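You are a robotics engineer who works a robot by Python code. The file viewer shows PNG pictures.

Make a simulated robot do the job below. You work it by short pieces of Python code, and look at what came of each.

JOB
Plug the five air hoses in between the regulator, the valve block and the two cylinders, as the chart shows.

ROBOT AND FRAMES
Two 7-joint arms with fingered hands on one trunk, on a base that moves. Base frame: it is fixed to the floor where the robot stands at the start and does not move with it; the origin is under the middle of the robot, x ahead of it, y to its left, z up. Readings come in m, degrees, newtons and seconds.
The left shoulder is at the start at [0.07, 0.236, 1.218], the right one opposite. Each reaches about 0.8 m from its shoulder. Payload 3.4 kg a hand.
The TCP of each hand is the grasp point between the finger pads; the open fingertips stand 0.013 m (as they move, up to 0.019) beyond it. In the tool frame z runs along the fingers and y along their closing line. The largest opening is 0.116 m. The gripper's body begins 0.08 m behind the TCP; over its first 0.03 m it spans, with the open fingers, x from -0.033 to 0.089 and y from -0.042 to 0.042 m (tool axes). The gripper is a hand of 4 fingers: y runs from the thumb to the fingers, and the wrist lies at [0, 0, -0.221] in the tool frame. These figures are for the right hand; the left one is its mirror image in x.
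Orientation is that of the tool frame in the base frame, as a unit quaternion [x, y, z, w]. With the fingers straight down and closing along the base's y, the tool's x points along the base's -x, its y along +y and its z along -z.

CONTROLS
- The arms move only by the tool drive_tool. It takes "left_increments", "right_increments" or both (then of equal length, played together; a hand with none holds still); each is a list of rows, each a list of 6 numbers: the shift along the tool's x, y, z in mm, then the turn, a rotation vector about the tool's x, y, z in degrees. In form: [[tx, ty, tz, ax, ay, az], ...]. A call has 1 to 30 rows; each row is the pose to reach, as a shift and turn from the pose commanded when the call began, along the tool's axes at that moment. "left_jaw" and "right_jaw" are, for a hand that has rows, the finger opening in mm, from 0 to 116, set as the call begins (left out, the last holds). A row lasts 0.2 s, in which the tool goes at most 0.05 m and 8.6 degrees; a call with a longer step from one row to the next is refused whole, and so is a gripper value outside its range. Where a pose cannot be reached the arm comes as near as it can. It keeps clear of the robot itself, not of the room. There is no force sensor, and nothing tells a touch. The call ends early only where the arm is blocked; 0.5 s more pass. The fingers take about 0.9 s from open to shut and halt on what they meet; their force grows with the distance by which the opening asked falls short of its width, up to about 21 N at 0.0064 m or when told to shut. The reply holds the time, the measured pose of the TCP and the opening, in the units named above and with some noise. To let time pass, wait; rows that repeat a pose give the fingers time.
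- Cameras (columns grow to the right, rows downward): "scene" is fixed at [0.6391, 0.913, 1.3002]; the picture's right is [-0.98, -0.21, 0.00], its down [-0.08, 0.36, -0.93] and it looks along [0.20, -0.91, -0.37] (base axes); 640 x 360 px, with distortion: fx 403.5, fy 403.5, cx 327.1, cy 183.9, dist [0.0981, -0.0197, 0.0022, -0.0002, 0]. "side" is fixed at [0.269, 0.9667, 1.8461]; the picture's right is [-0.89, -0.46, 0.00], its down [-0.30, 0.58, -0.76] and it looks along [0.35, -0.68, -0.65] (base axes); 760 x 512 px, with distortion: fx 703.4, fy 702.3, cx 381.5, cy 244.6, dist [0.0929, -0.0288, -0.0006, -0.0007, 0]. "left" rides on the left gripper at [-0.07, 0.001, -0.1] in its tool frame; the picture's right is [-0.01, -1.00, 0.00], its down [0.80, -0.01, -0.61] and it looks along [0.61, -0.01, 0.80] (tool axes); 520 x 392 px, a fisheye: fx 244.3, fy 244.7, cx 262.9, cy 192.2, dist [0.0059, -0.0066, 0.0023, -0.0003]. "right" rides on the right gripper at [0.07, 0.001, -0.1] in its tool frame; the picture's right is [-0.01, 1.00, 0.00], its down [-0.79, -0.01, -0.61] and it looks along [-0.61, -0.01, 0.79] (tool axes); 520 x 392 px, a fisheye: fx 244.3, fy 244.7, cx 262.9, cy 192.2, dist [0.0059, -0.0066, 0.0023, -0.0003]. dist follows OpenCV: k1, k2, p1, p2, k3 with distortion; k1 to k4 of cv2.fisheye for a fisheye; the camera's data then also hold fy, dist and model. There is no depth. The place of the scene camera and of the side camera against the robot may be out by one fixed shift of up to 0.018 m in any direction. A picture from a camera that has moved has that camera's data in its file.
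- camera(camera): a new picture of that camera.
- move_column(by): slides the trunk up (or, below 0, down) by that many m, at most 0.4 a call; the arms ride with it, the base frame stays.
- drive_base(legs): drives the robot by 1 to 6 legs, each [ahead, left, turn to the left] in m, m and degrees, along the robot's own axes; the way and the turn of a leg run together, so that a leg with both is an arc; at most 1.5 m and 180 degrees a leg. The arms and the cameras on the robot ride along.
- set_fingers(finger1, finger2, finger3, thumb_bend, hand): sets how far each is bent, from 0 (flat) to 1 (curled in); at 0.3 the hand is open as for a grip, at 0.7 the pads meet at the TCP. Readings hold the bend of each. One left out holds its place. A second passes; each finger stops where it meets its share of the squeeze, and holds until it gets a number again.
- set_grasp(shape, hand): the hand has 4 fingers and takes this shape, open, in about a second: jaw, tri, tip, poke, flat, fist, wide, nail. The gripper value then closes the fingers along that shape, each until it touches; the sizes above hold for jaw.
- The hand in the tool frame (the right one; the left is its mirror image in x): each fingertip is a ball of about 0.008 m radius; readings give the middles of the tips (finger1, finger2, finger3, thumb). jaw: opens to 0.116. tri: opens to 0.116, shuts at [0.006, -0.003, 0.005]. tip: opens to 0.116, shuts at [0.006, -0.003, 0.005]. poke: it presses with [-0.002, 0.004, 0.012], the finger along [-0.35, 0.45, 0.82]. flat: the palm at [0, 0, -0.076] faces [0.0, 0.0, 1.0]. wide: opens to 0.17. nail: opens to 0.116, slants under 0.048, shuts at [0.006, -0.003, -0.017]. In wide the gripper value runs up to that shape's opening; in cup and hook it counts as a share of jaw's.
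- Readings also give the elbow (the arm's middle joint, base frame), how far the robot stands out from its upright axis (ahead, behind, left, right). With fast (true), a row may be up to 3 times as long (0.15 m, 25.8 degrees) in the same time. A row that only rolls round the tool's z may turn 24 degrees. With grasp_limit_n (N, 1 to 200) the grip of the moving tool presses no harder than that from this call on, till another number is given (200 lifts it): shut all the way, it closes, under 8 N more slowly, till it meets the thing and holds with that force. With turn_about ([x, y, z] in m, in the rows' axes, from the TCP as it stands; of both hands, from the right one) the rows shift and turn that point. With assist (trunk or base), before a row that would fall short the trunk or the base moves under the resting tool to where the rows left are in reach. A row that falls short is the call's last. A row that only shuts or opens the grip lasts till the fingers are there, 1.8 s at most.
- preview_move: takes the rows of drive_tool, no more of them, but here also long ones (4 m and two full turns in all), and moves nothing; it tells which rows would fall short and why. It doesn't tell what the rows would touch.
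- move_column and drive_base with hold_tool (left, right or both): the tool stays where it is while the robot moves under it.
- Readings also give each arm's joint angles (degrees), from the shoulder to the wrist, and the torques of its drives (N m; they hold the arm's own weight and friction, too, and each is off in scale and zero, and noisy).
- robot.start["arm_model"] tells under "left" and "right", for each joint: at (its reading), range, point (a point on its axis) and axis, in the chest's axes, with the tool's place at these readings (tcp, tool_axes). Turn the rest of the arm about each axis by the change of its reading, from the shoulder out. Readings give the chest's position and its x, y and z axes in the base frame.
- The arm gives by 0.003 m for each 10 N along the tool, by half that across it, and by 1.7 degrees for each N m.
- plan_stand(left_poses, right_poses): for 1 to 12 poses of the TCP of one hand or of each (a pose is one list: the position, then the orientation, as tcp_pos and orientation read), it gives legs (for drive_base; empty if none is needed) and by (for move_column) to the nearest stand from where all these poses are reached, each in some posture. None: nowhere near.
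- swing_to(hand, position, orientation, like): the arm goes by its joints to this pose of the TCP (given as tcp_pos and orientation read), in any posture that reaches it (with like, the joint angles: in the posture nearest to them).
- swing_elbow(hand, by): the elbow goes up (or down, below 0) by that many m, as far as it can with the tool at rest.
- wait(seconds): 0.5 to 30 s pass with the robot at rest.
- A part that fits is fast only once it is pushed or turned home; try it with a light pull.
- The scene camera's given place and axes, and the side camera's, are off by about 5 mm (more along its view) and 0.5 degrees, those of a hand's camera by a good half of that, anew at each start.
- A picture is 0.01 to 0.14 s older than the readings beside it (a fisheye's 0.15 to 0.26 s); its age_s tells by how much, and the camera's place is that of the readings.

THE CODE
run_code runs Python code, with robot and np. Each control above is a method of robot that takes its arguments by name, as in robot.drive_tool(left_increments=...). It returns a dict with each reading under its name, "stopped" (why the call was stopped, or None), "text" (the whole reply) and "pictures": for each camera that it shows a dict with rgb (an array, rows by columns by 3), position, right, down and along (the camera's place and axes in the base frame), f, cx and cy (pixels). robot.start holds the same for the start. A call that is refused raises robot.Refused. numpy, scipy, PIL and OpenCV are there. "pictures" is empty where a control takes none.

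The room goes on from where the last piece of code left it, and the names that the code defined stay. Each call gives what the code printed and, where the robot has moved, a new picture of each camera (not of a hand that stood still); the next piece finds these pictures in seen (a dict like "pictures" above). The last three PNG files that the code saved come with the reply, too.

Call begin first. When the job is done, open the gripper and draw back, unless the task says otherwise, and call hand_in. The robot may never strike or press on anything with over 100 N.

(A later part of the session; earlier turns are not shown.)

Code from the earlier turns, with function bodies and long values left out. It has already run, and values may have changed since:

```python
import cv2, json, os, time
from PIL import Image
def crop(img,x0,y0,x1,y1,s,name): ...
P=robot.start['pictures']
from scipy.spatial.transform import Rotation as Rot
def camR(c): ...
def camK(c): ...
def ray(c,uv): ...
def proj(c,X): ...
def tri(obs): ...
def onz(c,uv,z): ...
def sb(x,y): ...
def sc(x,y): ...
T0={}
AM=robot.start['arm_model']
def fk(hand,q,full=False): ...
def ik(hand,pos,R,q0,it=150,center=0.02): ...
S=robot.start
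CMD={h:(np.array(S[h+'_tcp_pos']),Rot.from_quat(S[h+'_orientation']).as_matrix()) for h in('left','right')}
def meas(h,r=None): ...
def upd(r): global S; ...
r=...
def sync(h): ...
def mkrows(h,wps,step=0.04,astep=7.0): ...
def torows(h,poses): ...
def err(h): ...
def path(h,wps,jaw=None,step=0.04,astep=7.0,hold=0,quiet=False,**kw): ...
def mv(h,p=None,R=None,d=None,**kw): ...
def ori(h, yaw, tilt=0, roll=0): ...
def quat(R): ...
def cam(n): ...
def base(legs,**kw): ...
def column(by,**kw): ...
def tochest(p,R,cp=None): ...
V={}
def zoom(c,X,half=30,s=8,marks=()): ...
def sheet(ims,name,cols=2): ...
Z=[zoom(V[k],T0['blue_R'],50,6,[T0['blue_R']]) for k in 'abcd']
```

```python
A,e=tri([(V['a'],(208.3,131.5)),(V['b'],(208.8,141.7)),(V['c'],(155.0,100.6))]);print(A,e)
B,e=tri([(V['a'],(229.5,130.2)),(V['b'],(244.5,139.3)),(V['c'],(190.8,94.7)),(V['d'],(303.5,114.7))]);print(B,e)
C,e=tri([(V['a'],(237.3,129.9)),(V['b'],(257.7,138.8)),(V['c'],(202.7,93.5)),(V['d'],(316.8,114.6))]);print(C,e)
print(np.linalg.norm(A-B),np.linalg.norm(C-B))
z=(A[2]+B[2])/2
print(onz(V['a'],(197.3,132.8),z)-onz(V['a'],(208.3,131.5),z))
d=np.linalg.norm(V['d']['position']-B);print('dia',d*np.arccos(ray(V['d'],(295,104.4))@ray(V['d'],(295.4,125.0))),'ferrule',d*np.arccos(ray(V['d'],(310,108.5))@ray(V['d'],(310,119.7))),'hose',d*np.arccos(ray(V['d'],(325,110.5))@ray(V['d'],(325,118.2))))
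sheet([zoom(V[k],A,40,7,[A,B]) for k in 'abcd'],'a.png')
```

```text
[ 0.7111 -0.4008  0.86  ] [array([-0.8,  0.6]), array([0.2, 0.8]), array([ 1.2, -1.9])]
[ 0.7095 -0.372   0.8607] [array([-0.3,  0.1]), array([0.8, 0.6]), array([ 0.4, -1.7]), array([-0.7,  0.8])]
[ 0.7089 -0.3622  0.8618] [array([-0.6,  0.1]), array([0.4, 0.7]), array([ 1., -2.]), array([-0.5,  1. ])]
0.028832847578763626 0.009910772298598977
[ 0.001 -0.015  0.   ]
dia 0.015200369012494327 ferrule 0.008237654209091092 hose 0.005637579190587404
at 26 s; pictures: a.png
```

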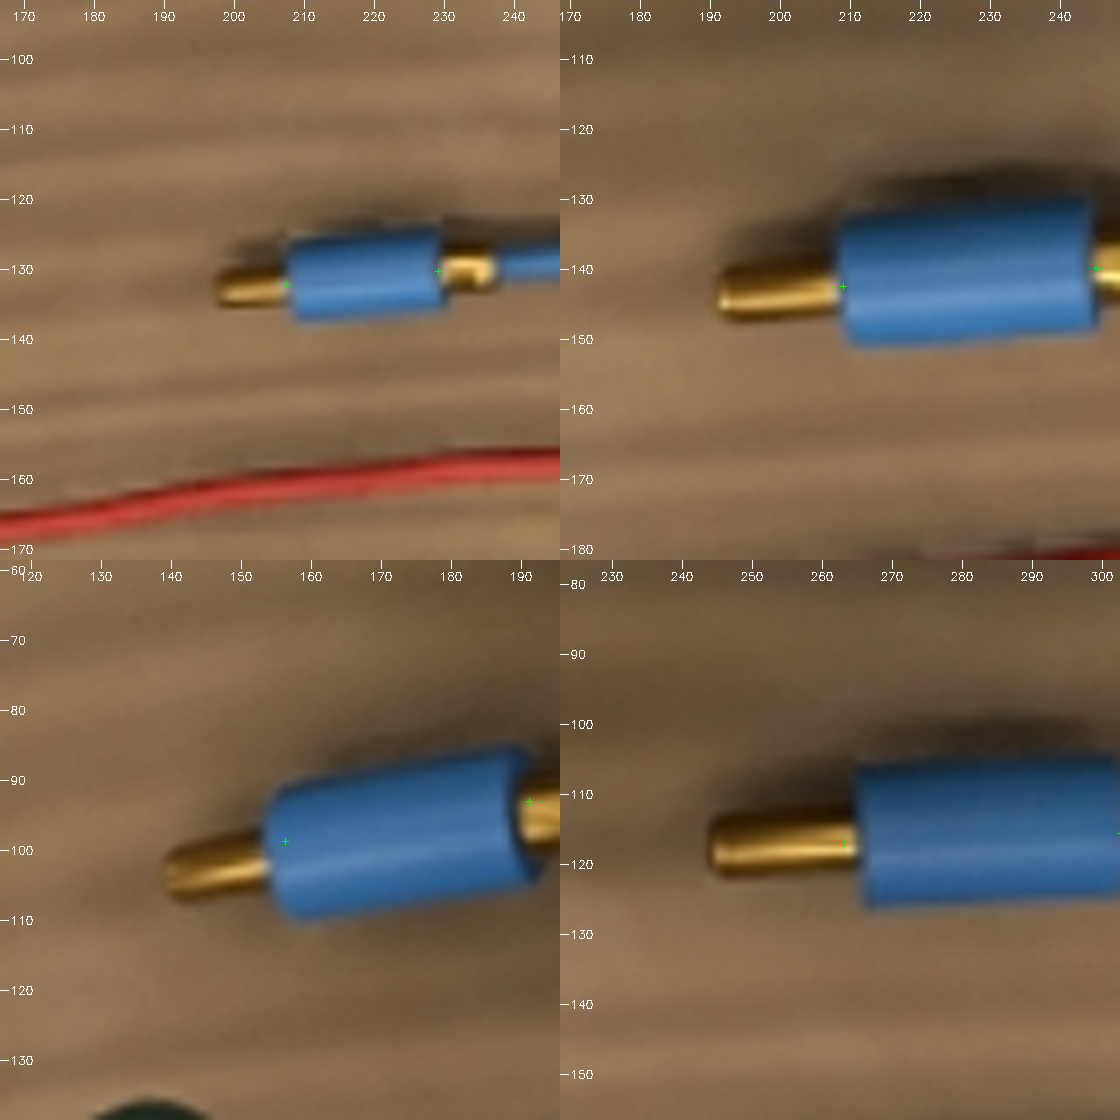

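```python
rng=np.random.default_rng(0)
def sols(h,p,R,cp,n=10,hd=0):
    C=Rot.from_euler('z',hd,degrees=True).as_matrix()
    pc,Rc=C.T@(np.array(p)-np.array(cp)),C.T@R
    rg=np.array(AM[h]['range']);out=[]
    for i in range(n):
        q,e,ea,m=ik(h,pc,Rc,rg[:,0]+(rg[:,1]-rg[:,0])*rng.uniform(.15,.85,7),it=80)
        if e<1e-3 and ea<.3:
            el=fk(h,q,True)[2][3]
            out.append((round(m,0),np.round(q,0),np.round(C@el+cp,2)))
    return sorted(out,key=lambda x:-x[0])
t=time.time()
for h,sy in(('right',-1),('left',1)):
  for cz in (1.22,1.32):
    for dy in (0.0,0.2):
        s=sols(h,[0.83,sy*dy,0.915],ori(h,5),[0.32,0,cz])
        print(h,cz,dy,len(s));[print('    ',x) for x in s[:4]]
print(time.time()-t)
```

```text
right 1.22 0.0 5
     (np.float64(30.0), array([ 78.,   9., -89.,  69.,  79., -85., -35.]), array([ 0.66, -0.25,  1.17]))
     (np.float64(29.0), array([ 78.,   9., -89.,  69.,  79., -86., -35.]), array([ 0.66, -0.25,  1.17]))
     (np.float64(26.0), array([  89.,    7., -105.,   69.,  -85.,   76.,  146.]), array([ 0.66, -0.24,  1.21]))
     (np.float64(26.0), array([ 79.,   9., -90.,  69., -99.,  84., 146.]), array([ 0.66, -0.25,  1.17]))
right 1.22 0.2 4
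     (np.float64(36.0), array([ 84.,  42., -97.,  89., -94.,  79., 132.]), array([ 0.61, -0.4 ,  1.2 ]))
     (np.float64(32.0), array([ 78.,  43., -89.,  89., -98.,  83., 132.]), array([ 0.6 , -0.4 ,  1.18]))
     (np.float64(29.0), array([ 74.,  42., -83.,  89.,  78., -86., -49.]), array([ 0.6 , -0.4 ,  1.16]))
     (np.float64(8.0), array([  46.,   31.,  -43.,   89.,   52., -107.,  -58.]), array([ 0.58, -0.36,  1.07]))
right 1.32 0.0 3
     (np.float64(27.0), array([  68.,    4.,  -91.,   57., -107.,   76.,  141.]), array([ 0.64, -0.23,  1.22]))
     (np.float64(27.0), array([  68.,    4.,  -91.,   57., -108.,   76.,  141.]), array([ 0.64, -0.23,  1.22]))
     (np.float64(26.0), array([ 58.,   3., -74.,  57.,  56., -84., -43.]), array([ 0.63, -0.22,  1.18]))
right 1.32 0.2 2
     (np.float64(41.0), array([ 67.,  38., -89.,  79.,  74., -74., -51.]), array([ 0.6 , -0.38,  1.23]))
     (np.float64(35.0), array([ 57.,  37., -75.,  79.,  66., -80., -53.]), array([ 0.59, -0.38,  1.2 ]))
left 1.22 0.0 5
     (np.float64(32.0), array([ 81.,   9., -92.,  69.,  83., -83., -24.]), array([0.66, 0.25, 1.17]))
     (np.float64(31.0), array([ 80.,   9., -92.,  69.,  82., -84., -24.]), array([0.66, 0.25, 1.17]))
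     (np.float64(30.0), array([ 79.,   9., -90.,  69.,  81., -85., -24.]), array([0.66, 0.25, 1.17]))
     (np.float64(16.0), array([  86.,    8., -100.,   69.,  -90.,   78.,  156.]), array([0.66, 0.25, 1.2 ]))
left 1.22 0.2 3
     (np.float64(32.0), array([ 78.,  43., -88.,  89.,  81., -83., -38.]), array([0.6 , 0.4 , 1.18]))
     (np.float64(30.0), array([ 75.,  42., -84.,  89.,  79., -85., -39.]), array([0.6 , 0.4 , 1.17]))
     (np.float64(29.0), array([ 73.,  42., -82.,  89.,  78., -86., -39.]), array([0.6 , 0.4 , 1.16]))
left 1.32 0.0 2
     (np.float64(27.0), array([ 66.,   4., -87.,  57.,  69., -78., -30.]), array([0.64, 0.23, 1.21]))
     (np.float64(27.0), array([ 67.,   4., -89.,  57.,  71., -77., -30.]), array([0.64, 0.23, 1.21]))
left 1.32 0.2 7
     (np.float64(41.0), array([ 66.,  38., -88.,  79.,  73., -74., -41.]), array([0.6 , 0.38, 1.23]))
     (np.float64(39.0), array([ 64.,  38., -84.,  79.,  71., -76., -42.]), array([0.6 , 0.38, 1.22]))
     (np.float64(37.0), array([ 61.,  37., -81.,  79.,  69., -78., -42.]), array([0.6 , 0.38, 1.21]))
     (np.float64(35.0), array([ 58.,  37., -77.,  79.,  66., -80., -43.]), array([0.59, 0.38, 1.2 ]))
3.3638596534729004
at 26 s; pictures: none, as the robot has not moved
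```

```python
mv('right',[0.62,-0.35,1.12])
column(0.10)
def swing(h,p,R,like=None):
    a=dict(hand=h,position=list(map(float,p)),orientation=quat(R))
    if like is not None:a['like']=list(map(float,like))
    r=upd(robot.swing_to(**a));CMD[h]=(np.array(p,float),R);e,ea=err(h)
    print(h,'swung',np.round(e,1),np.round(ea,1),r[h+'_joint angles'],r[h+'_elbow'])
    if np.linalg.norm(e)>8: sync(h)
    return r
QR=[67,38,-89,79,74,-74,-51];QL=[66,38,-88,79,73,-74,-41]
for h,p,Q in(('right',[0.62,-0.33,1.12],QR),('left',[0.62,0.33,1.12],QL)):
    q=ik(h,*tochest(p,ori(h,5)),Q);print(q)
    try: swing(h,p,ori(h,5),q[0])
    except robot.Refused as e: print('refused',e)
```

```text
right at [ 0.6186 -0.3521  1.1185] err [-1.4 -2.1 -1.5] [-0.  -0.1 -0. ] w 0.1157 q [-20.3, 127.3, 22.1, 101.5, -56.3, 80.8, 112.9]
chest [0.1743, -0.0008, 1.3168] [0.5875, 0.1429, 1.2441] [0.6182, -0.3524, 1.2196]
(array([ 91.8226,  70.7326, -87.7089, 106.8544,  91.6883, -93.6589, -58.8129]), np.float64(1.726613511031364e-05), np.float64(0.004299813350631098), np.float64(21.341085143925937))
right swung [ 0.9  1.1 -0.1] [-0.1  0.1 -0.2] [82.6, 70.9, -78.2, 107.6, 89.1, -95.4, -58.5] [0.3571, -0.4835, 1.3166]
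(array([ 90.0516,  70.8399, -87.0141, 106.8275,  90.9096, -92.859 , -48.975 ]), np.float64(1.6560149749313726e-05), np.float64(0.004177938267978367), np.float64(22.14098132294363))
left swung [-0.2 -0.7  0.7] [0. 0. 0.] [92.7, 71.4, -89.2, 107.6, 91.8, -92.9, -48.6] [0.3539, 0.4855, 1.3278]
at 38 s; pictures: scene, right, left, side
```

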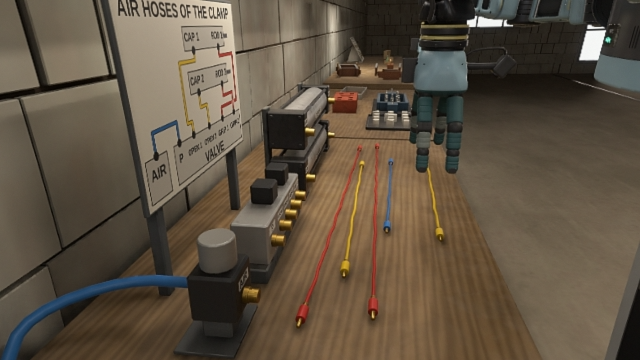

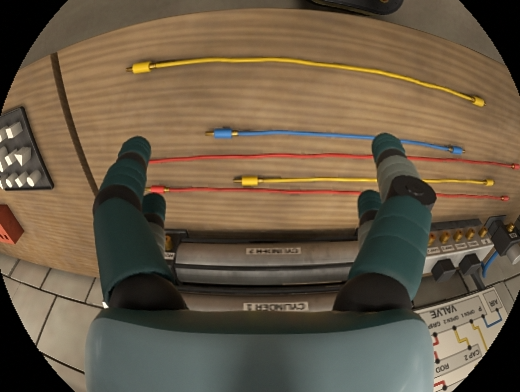

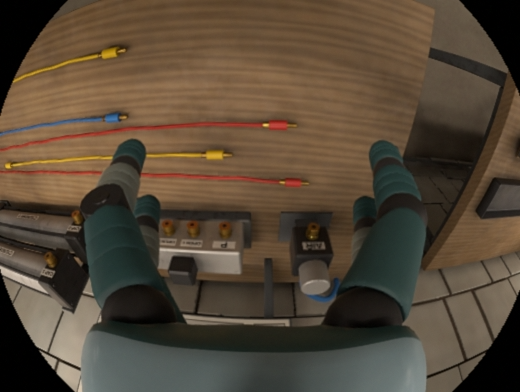

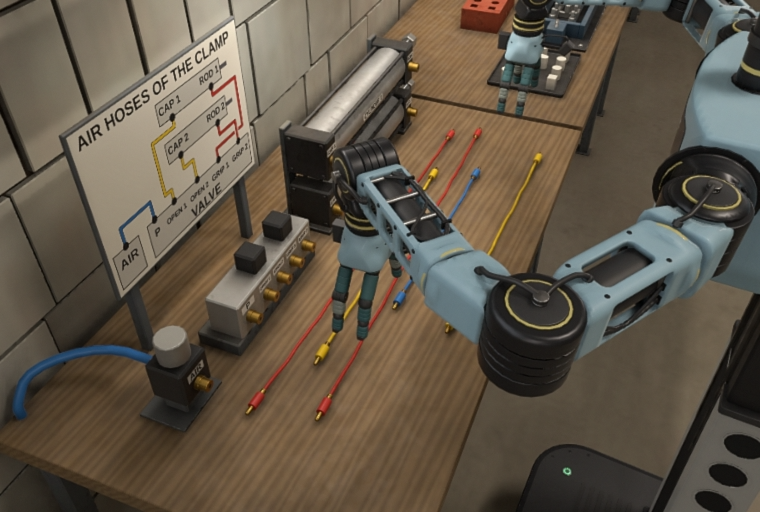

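```python
base([[0.14,0,0]])
def look(h,settle=True):
    if settle: upd(robot.wait(seconds=0.5))
    r=robot.camera(camera=h);c=dict(r['pictures'][h]);upd(r) if h+'_tcp_pos' in r else None
    c['tcp']=meas(h);c['hand']=h;c['tips']=np.array(S[h+'_fingertips']);c['cmd']=CMD[h]
    return c
VL=[]
for p,yaw,tilt in(([0.76,0.22,1.02],5,0),([0.78,0.22,0.94],5,0),([0.78,0.13,0.94],5,0),([0.78,0.32,0.94],5,0),([0.77,0.42,0.94],5,0),([0.77,0.25,0.95],-40,0),([0.78,0.20,0.95],40,0),([0.78,0.22,0.93],5,25)):
    if mv('left',p,ori('left',yaw,tilt)) is None:break
    VL.append(look('left'))
sheet([c['rgb'][::-1,::-1] for c in VL],'a.png',3)
crop(VL[1]['rgb'][::-1,::-1],100,60,420,260,4,'b.png')
```

```text
base [0.311, 0.0024, -0.0] [0.3161, -0.0, 1.3196] [0.762, 0.3292, 1.1194] [0.7625, -0.3303, 1.1194]
left at [0.7594 0.2203 1.021 ] err [-0.6  0.3  1. ] [0.1 0.2 0. ] w 0.116 q [81.6, 55.8, -93.7, 109.1, 81.8, -81.6, -30.8]
left at [0.7776 0.2205 0.9406] err [-2.4  0.5  0.6] [-0.   0.3  0. ] w 0.116 q [74.9, 49.3, -98.2, 97.3, 77.1, -72.1, -34.1]
left at [0.7785 0.1302 0.9401] err [-1.5  0.2  0.1] [-0.   0.1  0. ] w 0.116 q [74.8, 35.3, -98.3, 93.4, 76.0, -74.0, -23.9]
left at [0.7789 0.318  0.9407] err [-1.1 -2.   0.7] [-0.   0.1  0. ] w 0.116 q [73.8, 61.3, -97.3, 94.8, 79.7, -69.3, -48.9]
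left at [0.7683 0.4198 0.9405] err [-1.7 -0.2  0.5] [-0.1 -0.1  0. ] w 0.116 q [71.6, 70.6, -94.9, 88.2, 84.2, -67.5, -65.9]
left at [0.769  0.249  0.9508] err [-1.  -1.   0.8] [ 0.1 -0.1  0.1] w 0.116 q [77.3, 55.4, -100.0, 101.2, 78.3, -71.5, -81.4]
left at [0.7792 0.1993 0.9494] err [-0.8 -0.7 -0.6] [ 0.1  0.  -0.1] w 0.116 q [74.4, 47.2, -95.8, 98.2, 76.5, -74.5, 3.5]
left at [0.7786 0.2196 0.9306] err [-1.4 -0.4  0.6] [-0.   0.  -0.1] w 0.116 q [72.2, 57.0, -106.1, 115.6, 39.2, -60.9, -8.0]
at 59 s; pictures: scene, right, left, side, a.png, b.png
```

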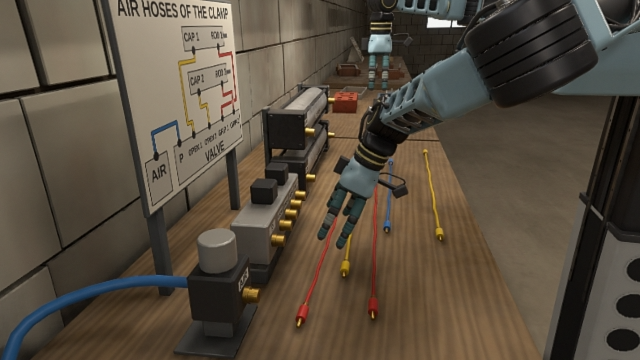

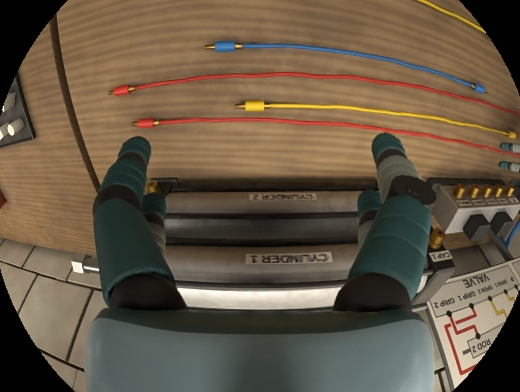

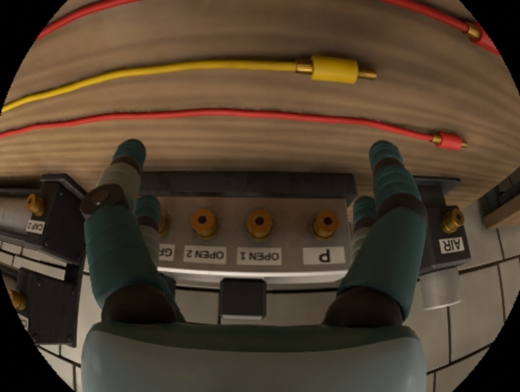

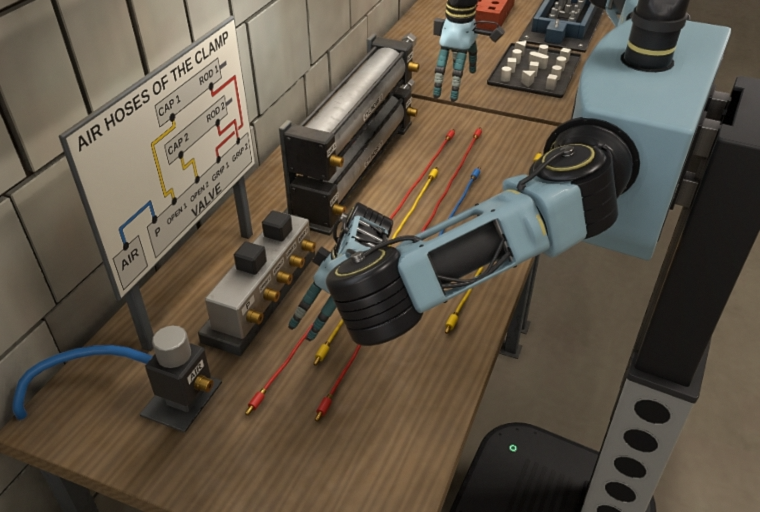

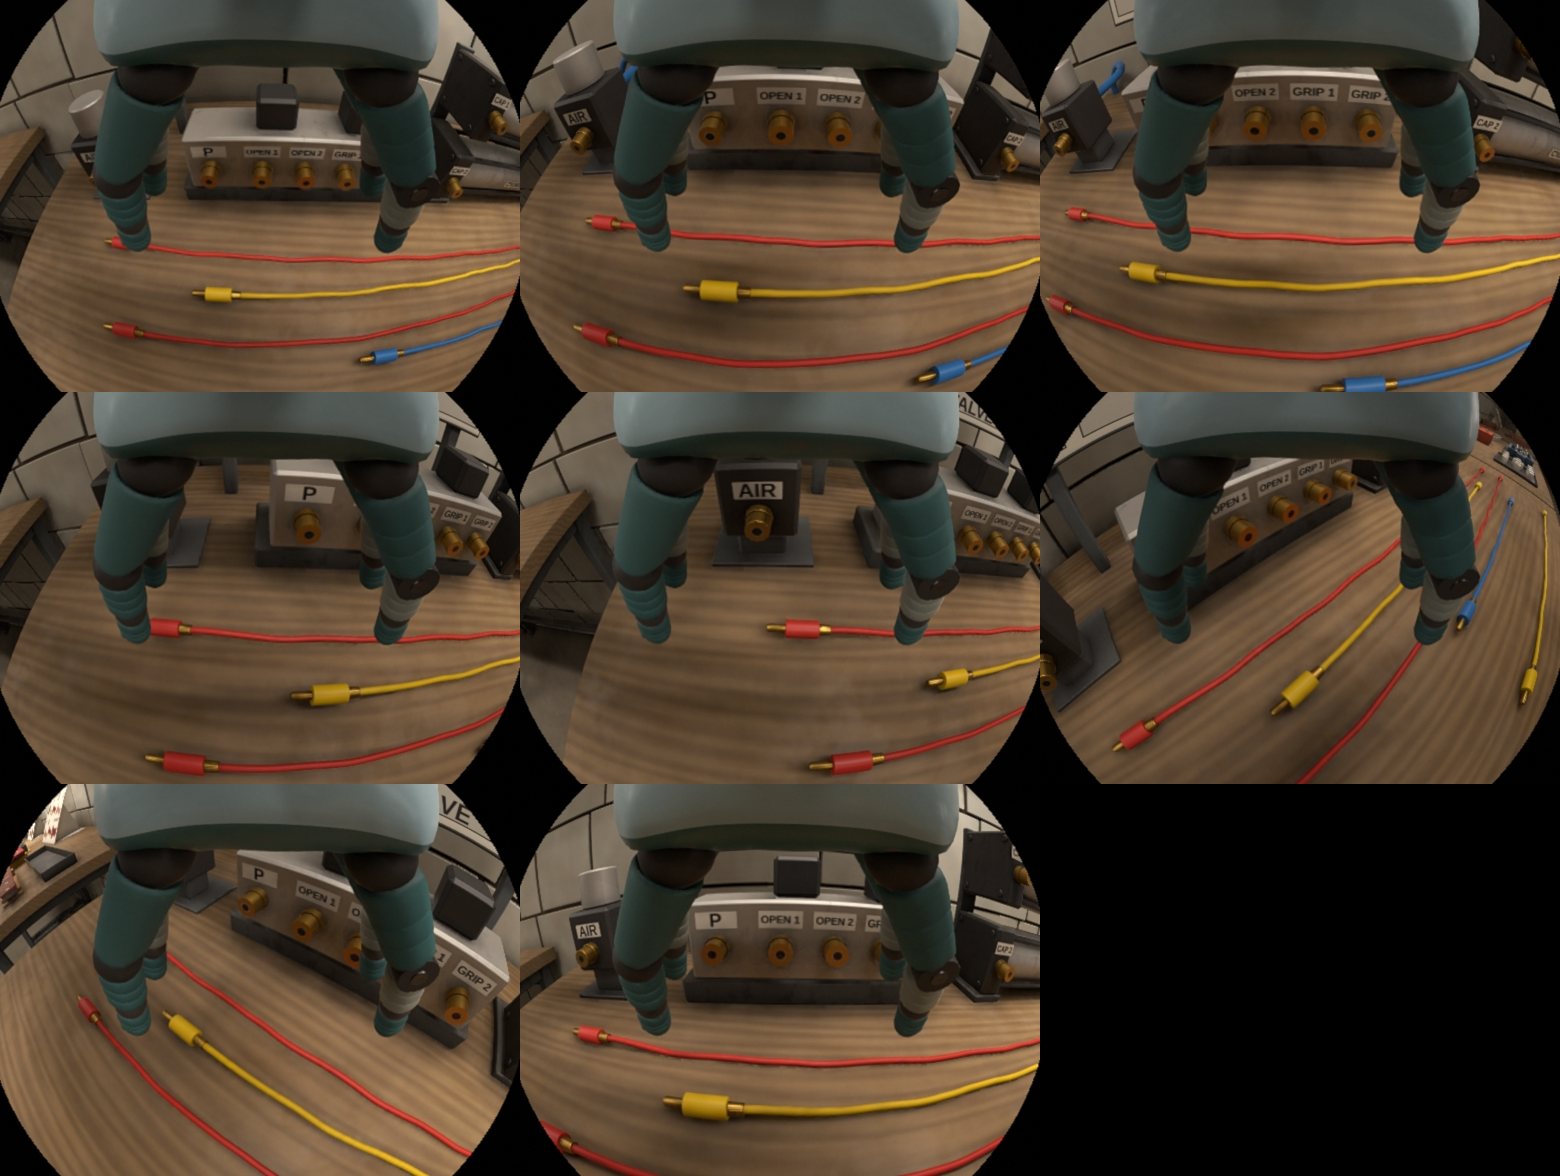

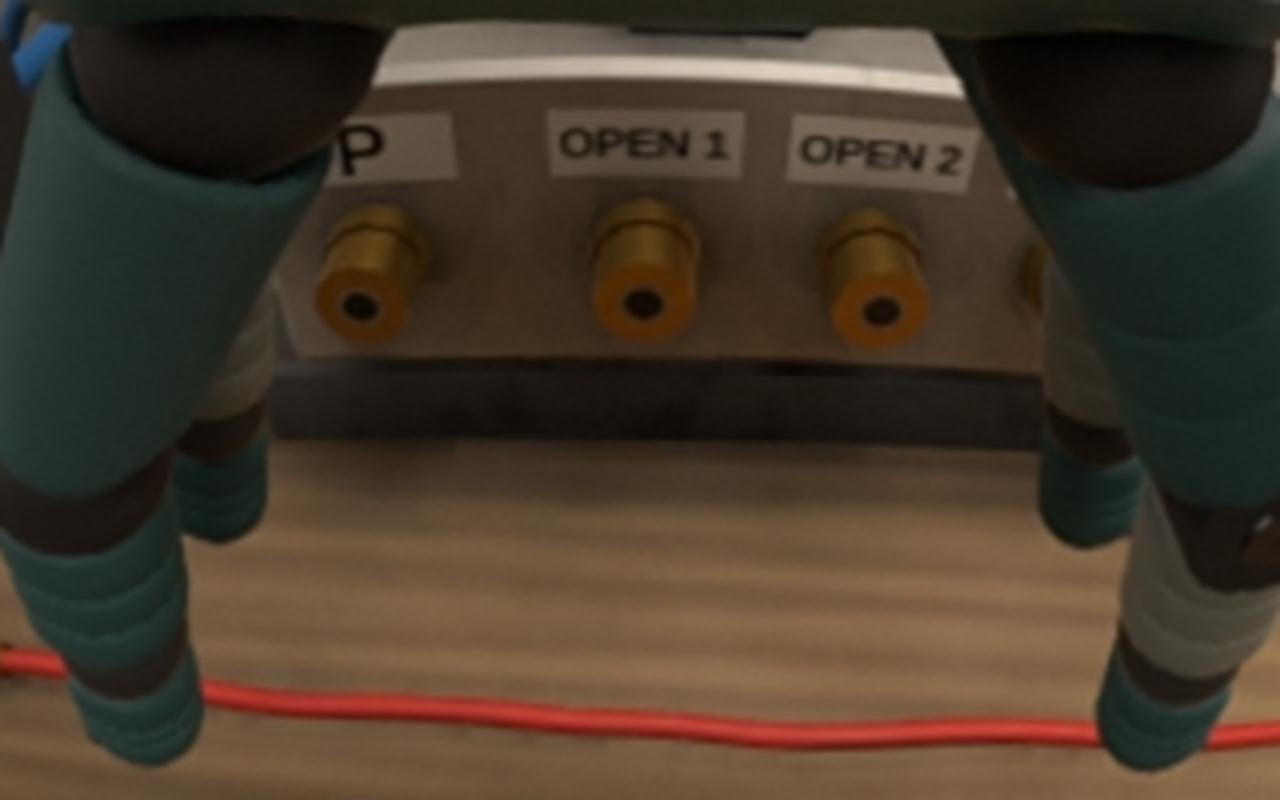

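```python
for p,yaw,tilt in(([0.76,0.40,0.93],15,25),([0.76,0.38,0.99],40,10),([0.80,0.08,0.95],-20,20),([0.78,0.0,1.04],-10,20)):
    if mv('left',p,ori('left',yaw,tilt),quiet=True) is None:break
    VL.append(look('left'))
mv('left',[0.68,0.36,1.10],ori('left',5))
VR=[]
mv('right',[0.76,-0.1,1.08],ori('right',5))
for p,yaw,tilt in(([0.78,0.10,1.0],5,0),([0.79,0.12,0.935],5,20),([0.79,0.06,0.95],35,0),([0.79,0.0,0.94],-25,0),([0.80,-0.06,0.935],5,20),([0.80,-0.07,1.05],5,20),([0.79,-0.10,1.04],35,0),([0.80,-0.42,1.05],-25,10),([0.83,-0.49,1.05],5,20),([0.83,-0.49,0.935],5,20),([0.83,-0.45,0.94],-30,5),([0.81,-0.53,0.96],30,5)):
    if mv('right',p,ori('right',yaw,tilt),quiet=True) is None:break
    VR.append(look('right'))
sheet([c['rgb'][::-1,::-1] for c in VL[8:]],'a.png',2)
sheet([c['rgb'][::-1,::-1] for c in VR],'b.png',3)
```

```text
left at [0.6783 0.36   1.0996] err [-1.7  0.  -0.4] [-0.2  0.2 -0.1] w 0.116 q [87.5, 90.1, -87.3, 124.5, 90.3, -89.9, -50.5]
right at [ 0.7575 -0.1009  1.0804] err [-2.5 -0.9  0.4] [-0.1 -0.1  0.4] w 0.1157 q [82.0, 35.9, -83.7, 105.2, 84.0, -93.1, -26.6]
at 101 s; pictures: scene, right, left, side, a.png, b.png
```

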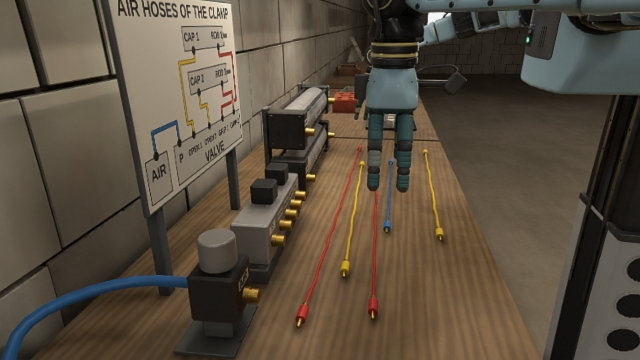

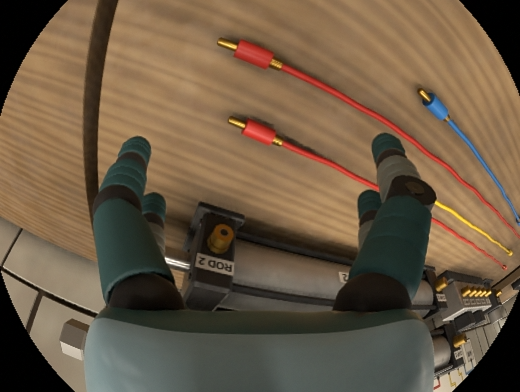

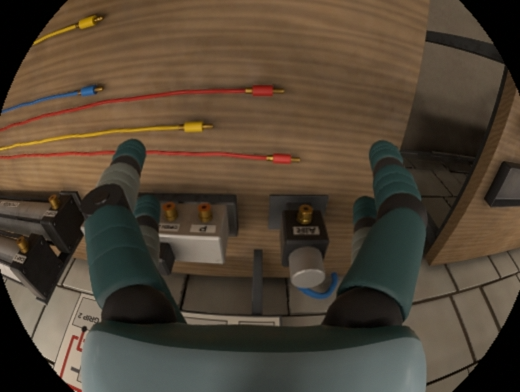

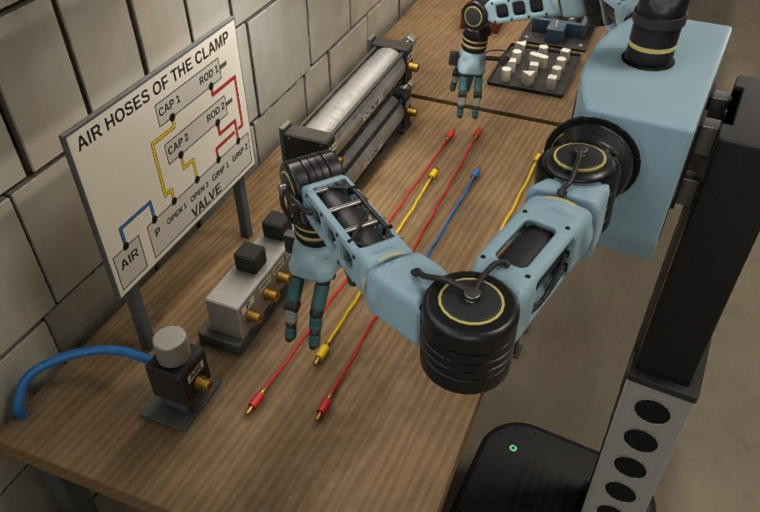

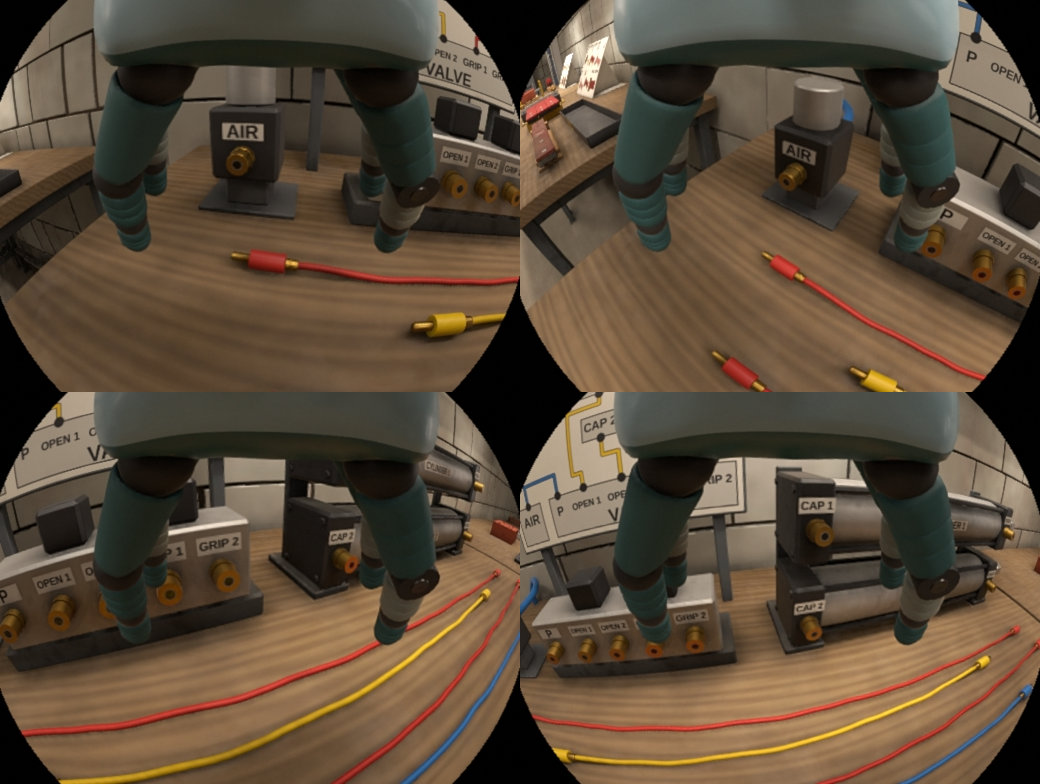

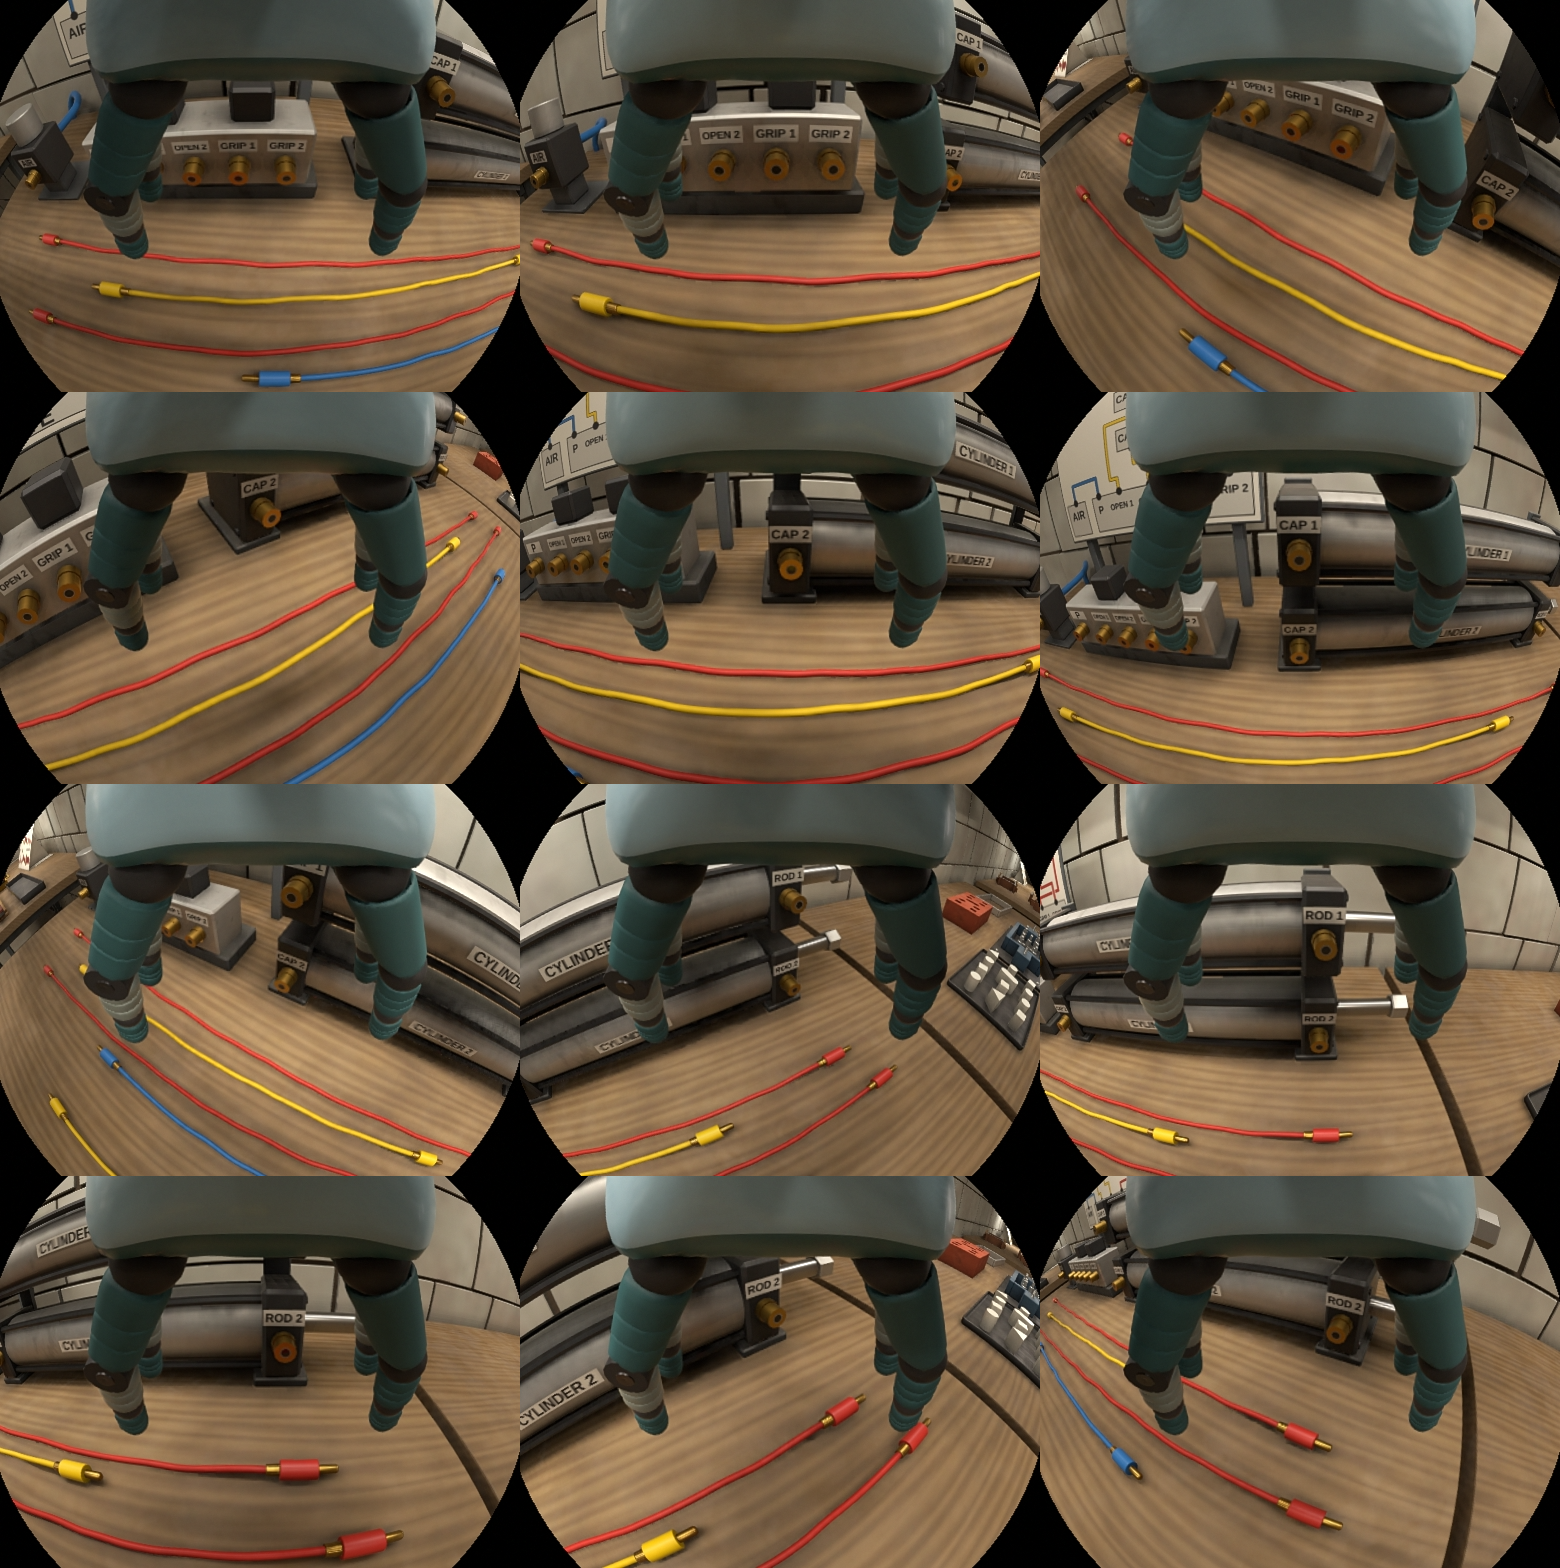

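```python
for c in VL[:5]+VR[:3]:
    p,R=c['tcp'];print(R.T@(c['position']-p),R.T@c['along'],R.T@c['right'])
PN=['AIR','P','O1','O2','G1','G2','C1','C2','R1','R2']
PT={k:T0[k]+np.array([-0.0,-0.015,-0.022]) for k in PN}
def findhole(c,X,rad=9):
    uv=proj(c,X);d=np.linalg.norm(X-c['position']);rp=c['f']*0.0032/d
    if not(15<uv[0]<505 and 15<uv[1]<377):return None
    R_=c['rgb'][...,0].astype(np.float32);B_=c['rgb'][...,2].astype(np.float32)
    g=R_-B_
    x0=int(uv[0])-30;y0=int(uv[1])-30
    gp=cv2.copyMakeBorder(g,40,40,40,40,cv2.BORDER_REPLICATE)[y0+40:y0+101,x0+40:x0+101]
    rr=cv2.copyMakeBorder(R_,40,40,40,40,cv2.BORDER_REPLICATE)[y0+40:y0+101,x0+40:x0+101]
    s=4;G=cv2.resize(gp,None,fx=s,fy=s,interpolation=cv2.INTER_CUBIC);RR=cv2.resize(rr,None,fx=s,fy=s,interpolation=cv2.INTER_CUBIC)
    # score: weakest ring direction minus centre
    Gs=cv2.GaussianBlur(G,(0,0),rp*s*0.35);ring=[]
    for a in np.arange(0,6.28,0.785):
        M=np.float32([[1,0,1.8*rp*s*np.cos(a)],[0,1,1.8*rp*s*np.sin(a)]]);ring.append(cv2.warpAffine(Gs,M,Gs.shape[::-1]))
    sc_=np.sort(ring,axis=0)[:3].mean(0)-Gs
    yy,xx=np.mgrid[:G.shape[0],:G.shape[1]];U=x0+(xx+.5)/s-.5;W=y0+(yy+.5)/s-.5
    sc_[np.hypot(U-uv[0],W-uv[1])>rad]=-99
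    i=np.unravel_index(np.argmax(sc_),sc_.shape)
    if sc_[i]<22:return None
    u=np.array([U[i],W[i]])
    for _ in range(4):
        rad_=np.hypot(U-u[0],W-u[1]);hi=np.median(RR[(rad_>1.5*rp)&(rad_<2*rp)]);lo=RR[rad_<0.7*rp].min()
        w=np.clip((hi*0.7+lo*0.3)-RR,0,(hi-lo)*0.45)*(rad_<1.45*rp)
        if w.sum()<=0:return None
        u=np.array([(U*w).sum(),(W*w).sum()])/w.sum()
    return u,sc_[i]
def detect(views,rad):
    O=[]
    for vi,c in enumerate(views):
        for k in PN:
            v=PT[k]-c['position']
            if np.linalg.norm(v)>0.33 or v[0]/np.linalg.norm(v)<0.55:continue
            r=findhole(c,PT[k],rad)
            if r is not None:O.append((vi,k,r[0]))
    return O
VA=VL+VR
O=detect(VA,17)
for k in PN:
    ob=[(VA[vi],u) for vi,kk,u in O if kk==k]
    if len(ob)>1:
        X,e=tri(ob);print(k,len(ob),X,np.round(np.linalg.norm(e,axis=1),1))
```

```text
[-0.0709  0.0016 -0.0986] [ 0.6071 -0.0059  0.7946] [-0.0078 -1.     -0.0015]
[-0.0688  0.0023 -0.0998] [ 0.6075 -0.0062  0.7943] [-0.0084 -1.     -0.0013]
[-0.0694  0.0013 -0.0998] [ 0.6085 -0.0062  0.7936] [-0.0078 -1.     -0.0018]
[-0.0702 -0.0008 -0.0985] [ 0.6081 -0.0064  0.7939] [-0.0087 -0.9999 -0.0014]
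[-0.0698  0.002  -0.1   ] [ 0.6063 -0.0077  0.7951] [-0.0103 -1.     -0.0018]
[ 0.0701  0.0005 -0.0992] [-0.6065 -0.004   0.7951] [-0.0105  0.9999 -0.0031]
[ 0.0692  0.0013 -0.0999] [-0.6058 -0.0063  0.7955] [-0.0099  1.      0.0005]
[ 0.07   -0.0004 -0.0998] [-0.6071 -0.0069  0.7946] [-0.0092  0.9999  0.0017]
AIR 4 [0.8522 0.4446 0.9158] [0.8 0.7 1.3 0.7]
P 6 [0.865  0.2847 0.9153] [1.4 0.7 0.4 0.7 1.4 1.4]
O1 9 [0.8692 0.2246 0.9157] [1.1 0.6 0.7 3.8 1.4 1.2 1.6 1.9 0.5]
O2 11 [0.871  0.1756 0.9161] [1.3 1.6 2.2 3.  1.7 2.  2.6 1.4 2.9 1.8 3.8]
G1 9 [0.8747 0.1259 0.916 ] [1.  2.2 1.5 3.1 1.7 2.7 2.5 0.8 3.5]
G2 7 [0.879  0.0769 0.9163] [2.  2.5 3.6 1.6 2.8 2.4 1.3]
C1 5 [ 0.8913 -0.0634  1.0292] [3.3 1.4 1.5 0.4 1.6]
C2 8 [ 0.8903 -0.065   0.905 ] [0.9 2.3 1.3 2.2 2.3 2.3 1.1 0.2]
R2 2 [ 0.9287 -0.5092  0.9011] [0.9 1.1]
at 101 s; pictures: none, as the robot has not moved
```

```python
from scipy.optimize import least_squares
MOUNT={'left':np.zeros(6),'right':np.zeros(6)}   # camera-frame shift (m) and turn (rad)
def adj(c,m=None,dv=None):
    m=MOUNT[c['hand']] if m is None else m
    R=camR(c).T;p=c['position']+R@m[:3];R=R@Rot.from_rotvec(m[3:]).as_matrix()
    if dv is not None:
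        Q=Rot.from_rotvec(dv[3:]).as_matrix();t=c['tcp'][0];p=t+Q@(p-t)+dv[:3];R=Q@R
    d=dict(c);d.update(position=p,right=R[:,0],down=R[:,1],along=R[:,2]);return d
for k in PN:
    ob=[(VA[vi],u) for vi,kk,u in O if kk==k]
    if len(ob)>1:PT[k]=tri(ob)[0]
PT['R1']=PT['R2']+[0,0,0.123]
def BA(O,views):
    n=len(views)
    def res(x):
        m={'left':x[:6],'right':x[6:12]};X=x[12:42].reshape(10,3);dv=x[42:].reshape(n,6)
        cs=[adj(c,m[c['hand']],dv[i]) for i,c in enumerate(views)]
        r=[(proj(cs[vi],X[PN.index(k)])-u)/0.3 for vi,k,u in O]
        sg=np.r_[[0.003]*3,[np.radians(.3)]*3]
        return np.r_[np.concatenate(r),x[:6]/sg,x[6:12]/sg,(dv/np.r_[[0.0006]*3,[np.radians(.1)]*3]).ravel(),(X-np.array([PT[k] for k in PN])).ravel()/0.05]
    x0=np.r_[MOUNT['left'],MOUNT['right'],np.array([PT[k] for k in PN]).ravel(),np.zeros(6*n)]
    s=least_squares(res,x0,x_scale=1e-3,loss='soft_l1',f_scale=2,max_nfev=25)
    x=s.x;MOUNT['left']=x[:6];MOUNT['right']=x[6:12]
    for i,k in enumerate(PN):PT[k]=x[12+3*i:15+3*i]
    r=s.fun[:2*len(O)].reshape(-1,2)*0.3
    sd=np.sqrt(np.diag(np.linalg.inv(s.jac.T@s.jac)))
    print('rms',np.sqrt((r**2).mean()),'max',np.abs(r).max())
    for h,o in(('left',0),('right',6)):print(h,MOUNT[h][:3]*1000,np.degrees(MOUNT[h][3:]),'sd',sd[o:o+3]*1000,np.degrees(sd[o+3:o+6]))
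    for i,k in enumerate(PN):print(k,PT[k],sum(o[1]==k for o in O),sd[12+3*i:15+3*i]*1000)
    dv=x[42:].reshape(n,6);print('view sd',dv[:,:3].std(0)*1000,np.degrees(dv[:,3:].std(0)))
    return dv
dv=BA(O,VA)
O=detect([adj(c) for c in VA],6)
dv=BA(O,VA)
```

```text
rms 0.06967822693512964 max 0.22714222757565494
left [ 3.8764 -2.1448 -2.1898] [-0.2376 -0.0457 -0.1678] sd [0.6317 0.955  0.7315] [0.1446 0.1099 0.0851]
right [ 1.4889  0.5636 -3.4052] [-0.1254 -0.0652  0.244 ] sd [0.8124 0.9769 0.8431] [0.1631 0.1658 0.1111]
AIR [0.8494 0.4477 0.9154] 4 [0.9472 0.8581 1.2045]
P [0.8619 0.2878 0.9161] 6 [0.6794 0.6656 1.0719]
O1 [0.8666 0.228  0.9163] 9 [0.5581 0.6388 1.0619]
O2 [0.8703 0.1783 0.9166] 11 [0.5695 0.6395 1.0547]
G1 [0.8743 0.1284 0.9167] 9 [0.6403 0.6298 1.0301]
G2 [0.8782 0.0787 0.9168] 7 [0.7085 0.6324 1.0543]
C1 [ 0.8893 -0.0628  1.0314] 5 [0.7661 0.7866 1.0693]
C2 [ 0.8897 -0.0636  0.906 ] 8 [0.768  0.7951 1.1258]
R1 [ 0.9306 -0.5092  1.0277] 1 [39.1242 23.6313 20.3772]
R2 [ 0.927  -0.5077  0.9041] 2 [1.8246 1.1134 2.0451]
view sd [0.2588 0.4647 0.3509] [0.0227 0.0173 0.0219]
rms 0.06945391141312836 max 0.2065575758145997
left [ 4.0233 -2.1691 -2.1584] [-0.2351 -0.0311 -0.1725] sd [0.6111 0.9343 0.7184] [0.1441 0.1091 0.0837]
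right [ 1.5489  0.3877 -3.3956] [-0.161  -0.0004  0.234 ] sd [0.7537 0.9528 0.798 ] [0.1518 0.1401 0.1007]
AIR [0.8493 0.4479 0.9154] 4 [0.9438 0.8349 1.176 ]
P [0.8618 0.288  0.9161] 6 [0.6755 0.634  1.0431]
O1 [0.8666 0.2282 0.9163] 9 [0.5521 0.6027 1.0323]
O2 [0.8703 0.1785 0.9166] 13 [0.5569 0.6004 1.0223]
G1 [0.8742 0.1287 0.9167] 9 [0.6251 0.5889 1.0021]
G2 [0.8782 0.0789 0.9168] 7 [0.6901 0.5873 1.0267]
C1 [ 0.8893 -0.0625  1.0313] 5 [0.7615 0.7248 1.0375]
C2 [ 0.8896 -0.0633  0.9059] 8 [0.7555 0.7173 1.0727]
R1 [ 0.9271 -0.5066  1.03  ] 2 [1.8413 0.8561 1.3877]
R2 [ 0.9261 -0.5068  0.9049] 4 [1.069  0.7414 1.3679]
view sd [0.2682 0.485  0.3805] [0.0239 0.0194 0.0243]
at 101 s; pictures: none, as the robot has not moved
```

```python
from scipy.ndimage import map_coordinates
YAW=4.5;NP=np.array([np.cos(np.radians(YAW)),np.sin(np.radians(YAW)),0]);TP=np.array([-NP[1],NP[0],0]);UP=np.array([0,0,1.])
PL={'r':0.008,'L':0.028,'tip':0.016,'rt':0.0032,'fer':0.010}
def cmap(c,col):
    key='cm_'+col
    if key not in c:
        f=c['rgb'].astype(np.float32);R,G,B=f[...,0],f[...,1],f[...,2];s=R+G+B+25
        c[key]={'red':np.clip(((R-G)/s-0.12)/0.20,0,1),'blue':np.clip(((B-R)/s+0.0)/0.24,0,1)*np.clip(((B-G)/s)/0.08,0,1),'yellow':np.clip(((G-B)/s-0.13)/0.17,0,1)}[col]
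    return c[key]
def axis(yaw,pitch):return np.array([np.cos(yaw)*np.cos(pitch),np.sin(yaw)*np.cos(pitch),np.sin(pitch)])
def sil(cp,F,a,r,s0,s1,ns=9,na=9):
    # silhouette points of a cylinder (F + s a, s0..s1) with a second point lying just outside of each
    v=cp-F;vp=v-a*(v@a);d=np.linalg.norm(vp);e1=vp/d;e2=np.cross(a,e1);ph=np.arccos(min(r/d,1));Pn=[];Q=[]
    for sg in(1,-1):
        n=e1*np.cos(ph)+sg*e2*np.sin(ph)
        for s in np.linspace(s0,s1,ns+2)[1:-1]:Pn.append(F+a*s+n*r);Q.append(a)
    for s,sg in((s0,-1),(s1,1)):
        vis=sg*(v@a-s)>0
        angs=np.linspace(ph,2*np.pi-ph,na+2)[1:-1] if vis else np.linspace(-ph,ph,na+2)[1:-1]
        for t in angs:
            Pn.append(F+a*s+r*(e1*np.cos(t)+e2*np.sin(t)));Q.append(-e1*np.sin(t)+e2*np.cos(t))
    return np.array(Pn),np.array(Q)
def ballmask(c,Pn,balls):
    ok=np.ones(len(Pn),bool);D=Pn-c['position'];L=np.linalg.norm(D,axis=1);D=D/L[:,None]
    for b,rb in balls:
        t=D@(b-c['position']);dist=np.linalg.norm(c['position']+D*t[:,None]-b,axis=1);ok&=~((dist<rb)&(t<L+0.006))
    return ok
def edges(c,col,F,a,rngpx,r=None,L=None,balls=()):
    r=r or PL['r'];L=L or PL['L']
    Pn,Q=sil(c['position'],F,a,r,-L,0);uv=proj(c,Pn);t=proj(c,Pn+Q*1e-4)-uv;t/=np.linalg.norm(t,axis=1,keepdims=True)+1e-12
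    n=np.c_[t[:,1],-t[:,0]];ce=proj(c,F-a*L/2);n*=np.sign(((uv-ce)*n).sum(1))[:,None]
    ss=np.arange(-rngpx-2,rngpx+2.01,0.25);pt=uv[:,None]+n[:,None]*ss[None,:,None]
    pr=map_coordinates(cmap(c,col),[pt[...,1],pt[...,0]],order=1)
    ok=ballmask(c,Pn,balls);out=[]
    # end-face points that the tip or the ferrule may hide are left out
    for s0,s1,rr in((0.001,PL['tip'],PL['rt']),(-L-PL['fer']-0.01,-L-0.001,0.0042)):
        cl=proj(c,F+np.outer(np.linspace(s0,s1,14),a));rp=c['f']*rr/np.linalg.norm(F-c['position'])
        if col=='yellow' or s0<0: ok&=np.linalg.norm(uv[:,None]-cl[None],axis=2).min(1)>rp+1.0
    for i in np.where(ok)[0]:
        p=pr[i];g=p[:-12]-p[12:];sm=ss[6:-6];j=np.argmax(g-0.01*np.abs(sm))
        if g[j]<0.45 or j==0 or j==len(g)-1:continue
        seg=p[j:j+13];lo,hi=seg[-1],seg[0];off=ss[j]+0.25*(np.clip((seg-lo)/(hi-lo),0,1).sum()-0.5)
        out.append((i,uv[i]+n[i]*off,n[i]))
    return out
def fitplug(views,col,F,yaw,pitch=0.,prior=(0.02,0.02,0.02,0.3,0.3),size=False,balls=(),sched=(8,5,3,2,2),verbose=True):
    x0=np.r_[F,np.radians(yaw),np.radians(pitch),PL['r'],PL['L']];x=x0.copy();pr=np.r_[prior,[0.003 if size else 1e-6]*2]
    for rg in sched:
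        E=[edges(c,col,x[:3],axis(x[3],x[4]),rg,x[5],x[6],balls) for c in views]
        def res(z):
            y=x0+z*pr;a=axis(y[3],y[4]);r=[z]
            for c,e in zip(views,E):
                if not e:continue
                Pn,_=sil(c['position'],y[:3],a,y[5],-y[6],0);uv=proj(c,Pn[[k[0] for k in e]])
                r.append(((uv-np.array([k[1] for k in e]))*np.array([k[2] for k in e])).sum(1)/0.4)
            return np.concatenate(r)
        s=least_squares(res,(x-x0)/pr,loss='soft_l1',f_scale=1.5);x=x0+s.x*pr
    sd=np.sqrt(np.diag(np.linalg.inv(s.jac.T@s.jac+1e-9*np.eye(7))))*pr
    if verbose:print(col,'F',x[:3],'yaw %.1f pitch %.1f'%tuple(np.degrees(x[3:5])),'r,L',x[5:]*1000 if size else '','n',[len(e) for e in E],'rms %.2f'%(0.4*np.sqrt((s.fun[7:]**2).mean())),'sd',np.round(sd[:3]*1000,1),np.round(np.degrees(sd[3:5]),1))
    return dict(F=x[:3],yaw=np.degrees(x[3]),pitch=np.degrees(x[4]),a=axis(x[3],x[4]),E=E,col=col,r=x[5],L=x[6])
def plugmarks(c,f):
    a=f['a'];F=f['F']
    return list(sil(c['position'],F,a,f['r'],-f['L'],0,4,5)[0])+list(sil(c['position'],F,a,PL['rt'],0,PL['tip'],2,3)[0])
def show(views,f,name='a.png',half=45,s=6,cols=3,extra=()):
    sheet([zoom(c,f['F']-f['a']*0.008,half,s,plugmarks(c,f)+list(extra)) for c in views],name,min(cols,len(views)))
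VC=[adj(c,None,dv[i]) for i,c in enumerate(VA)]
vs=[VC[i] for i in(0,1,2,3,5,7)]
F0=onz(vs[1],(520-1-(699-520),392-1-290),0.864);print(F0)
f=fitplug(vs,'yellow',F0,95,size=True);show(vs,f)
vs2=[VC[i] for i in(3,4,8,9)]
F0=onz(VC[4],(520-1-(786-520),392-1-(628-392)),0.864);print(F0)
f2=fitplug(vs2[1:],'red',F0,95,size=True)
c=VC[1];c2=VC[13]
sheet([zoom(k,(263,180),170,3,[k['tcp'][0]+k['tcp'][1]@t+0.008*(np.cos(w)*k['right']+np.sin(w)*k['down']) for t in k['tips'] for w in np.arange(0,6.28,.785)]) for k in(c,c2)],'b.png')
```

```text
[0.7489 0.2786 0.864 ]
yellow F [0.7513 0.2782 0.8574] yaw 93.3 pitch -5.2 r,L [ 8.0292 27.3232] n [28, 28, 30, 28, 28, 30] rms 0.52 sd [0.1 0.1 0.3] [0.5 1.2]
[0.7927 0.418  0.864 ]
red F [0.7966 0.4189 0.857 ] yaw 89.8 pitch -3.5 r,L [ 8.1595 27.7872] n [31, 31, 31] rms 0.38 sd [0.2 0.1 0.3] [0.9 1.2]
at 101 s; pictures: a.png
```

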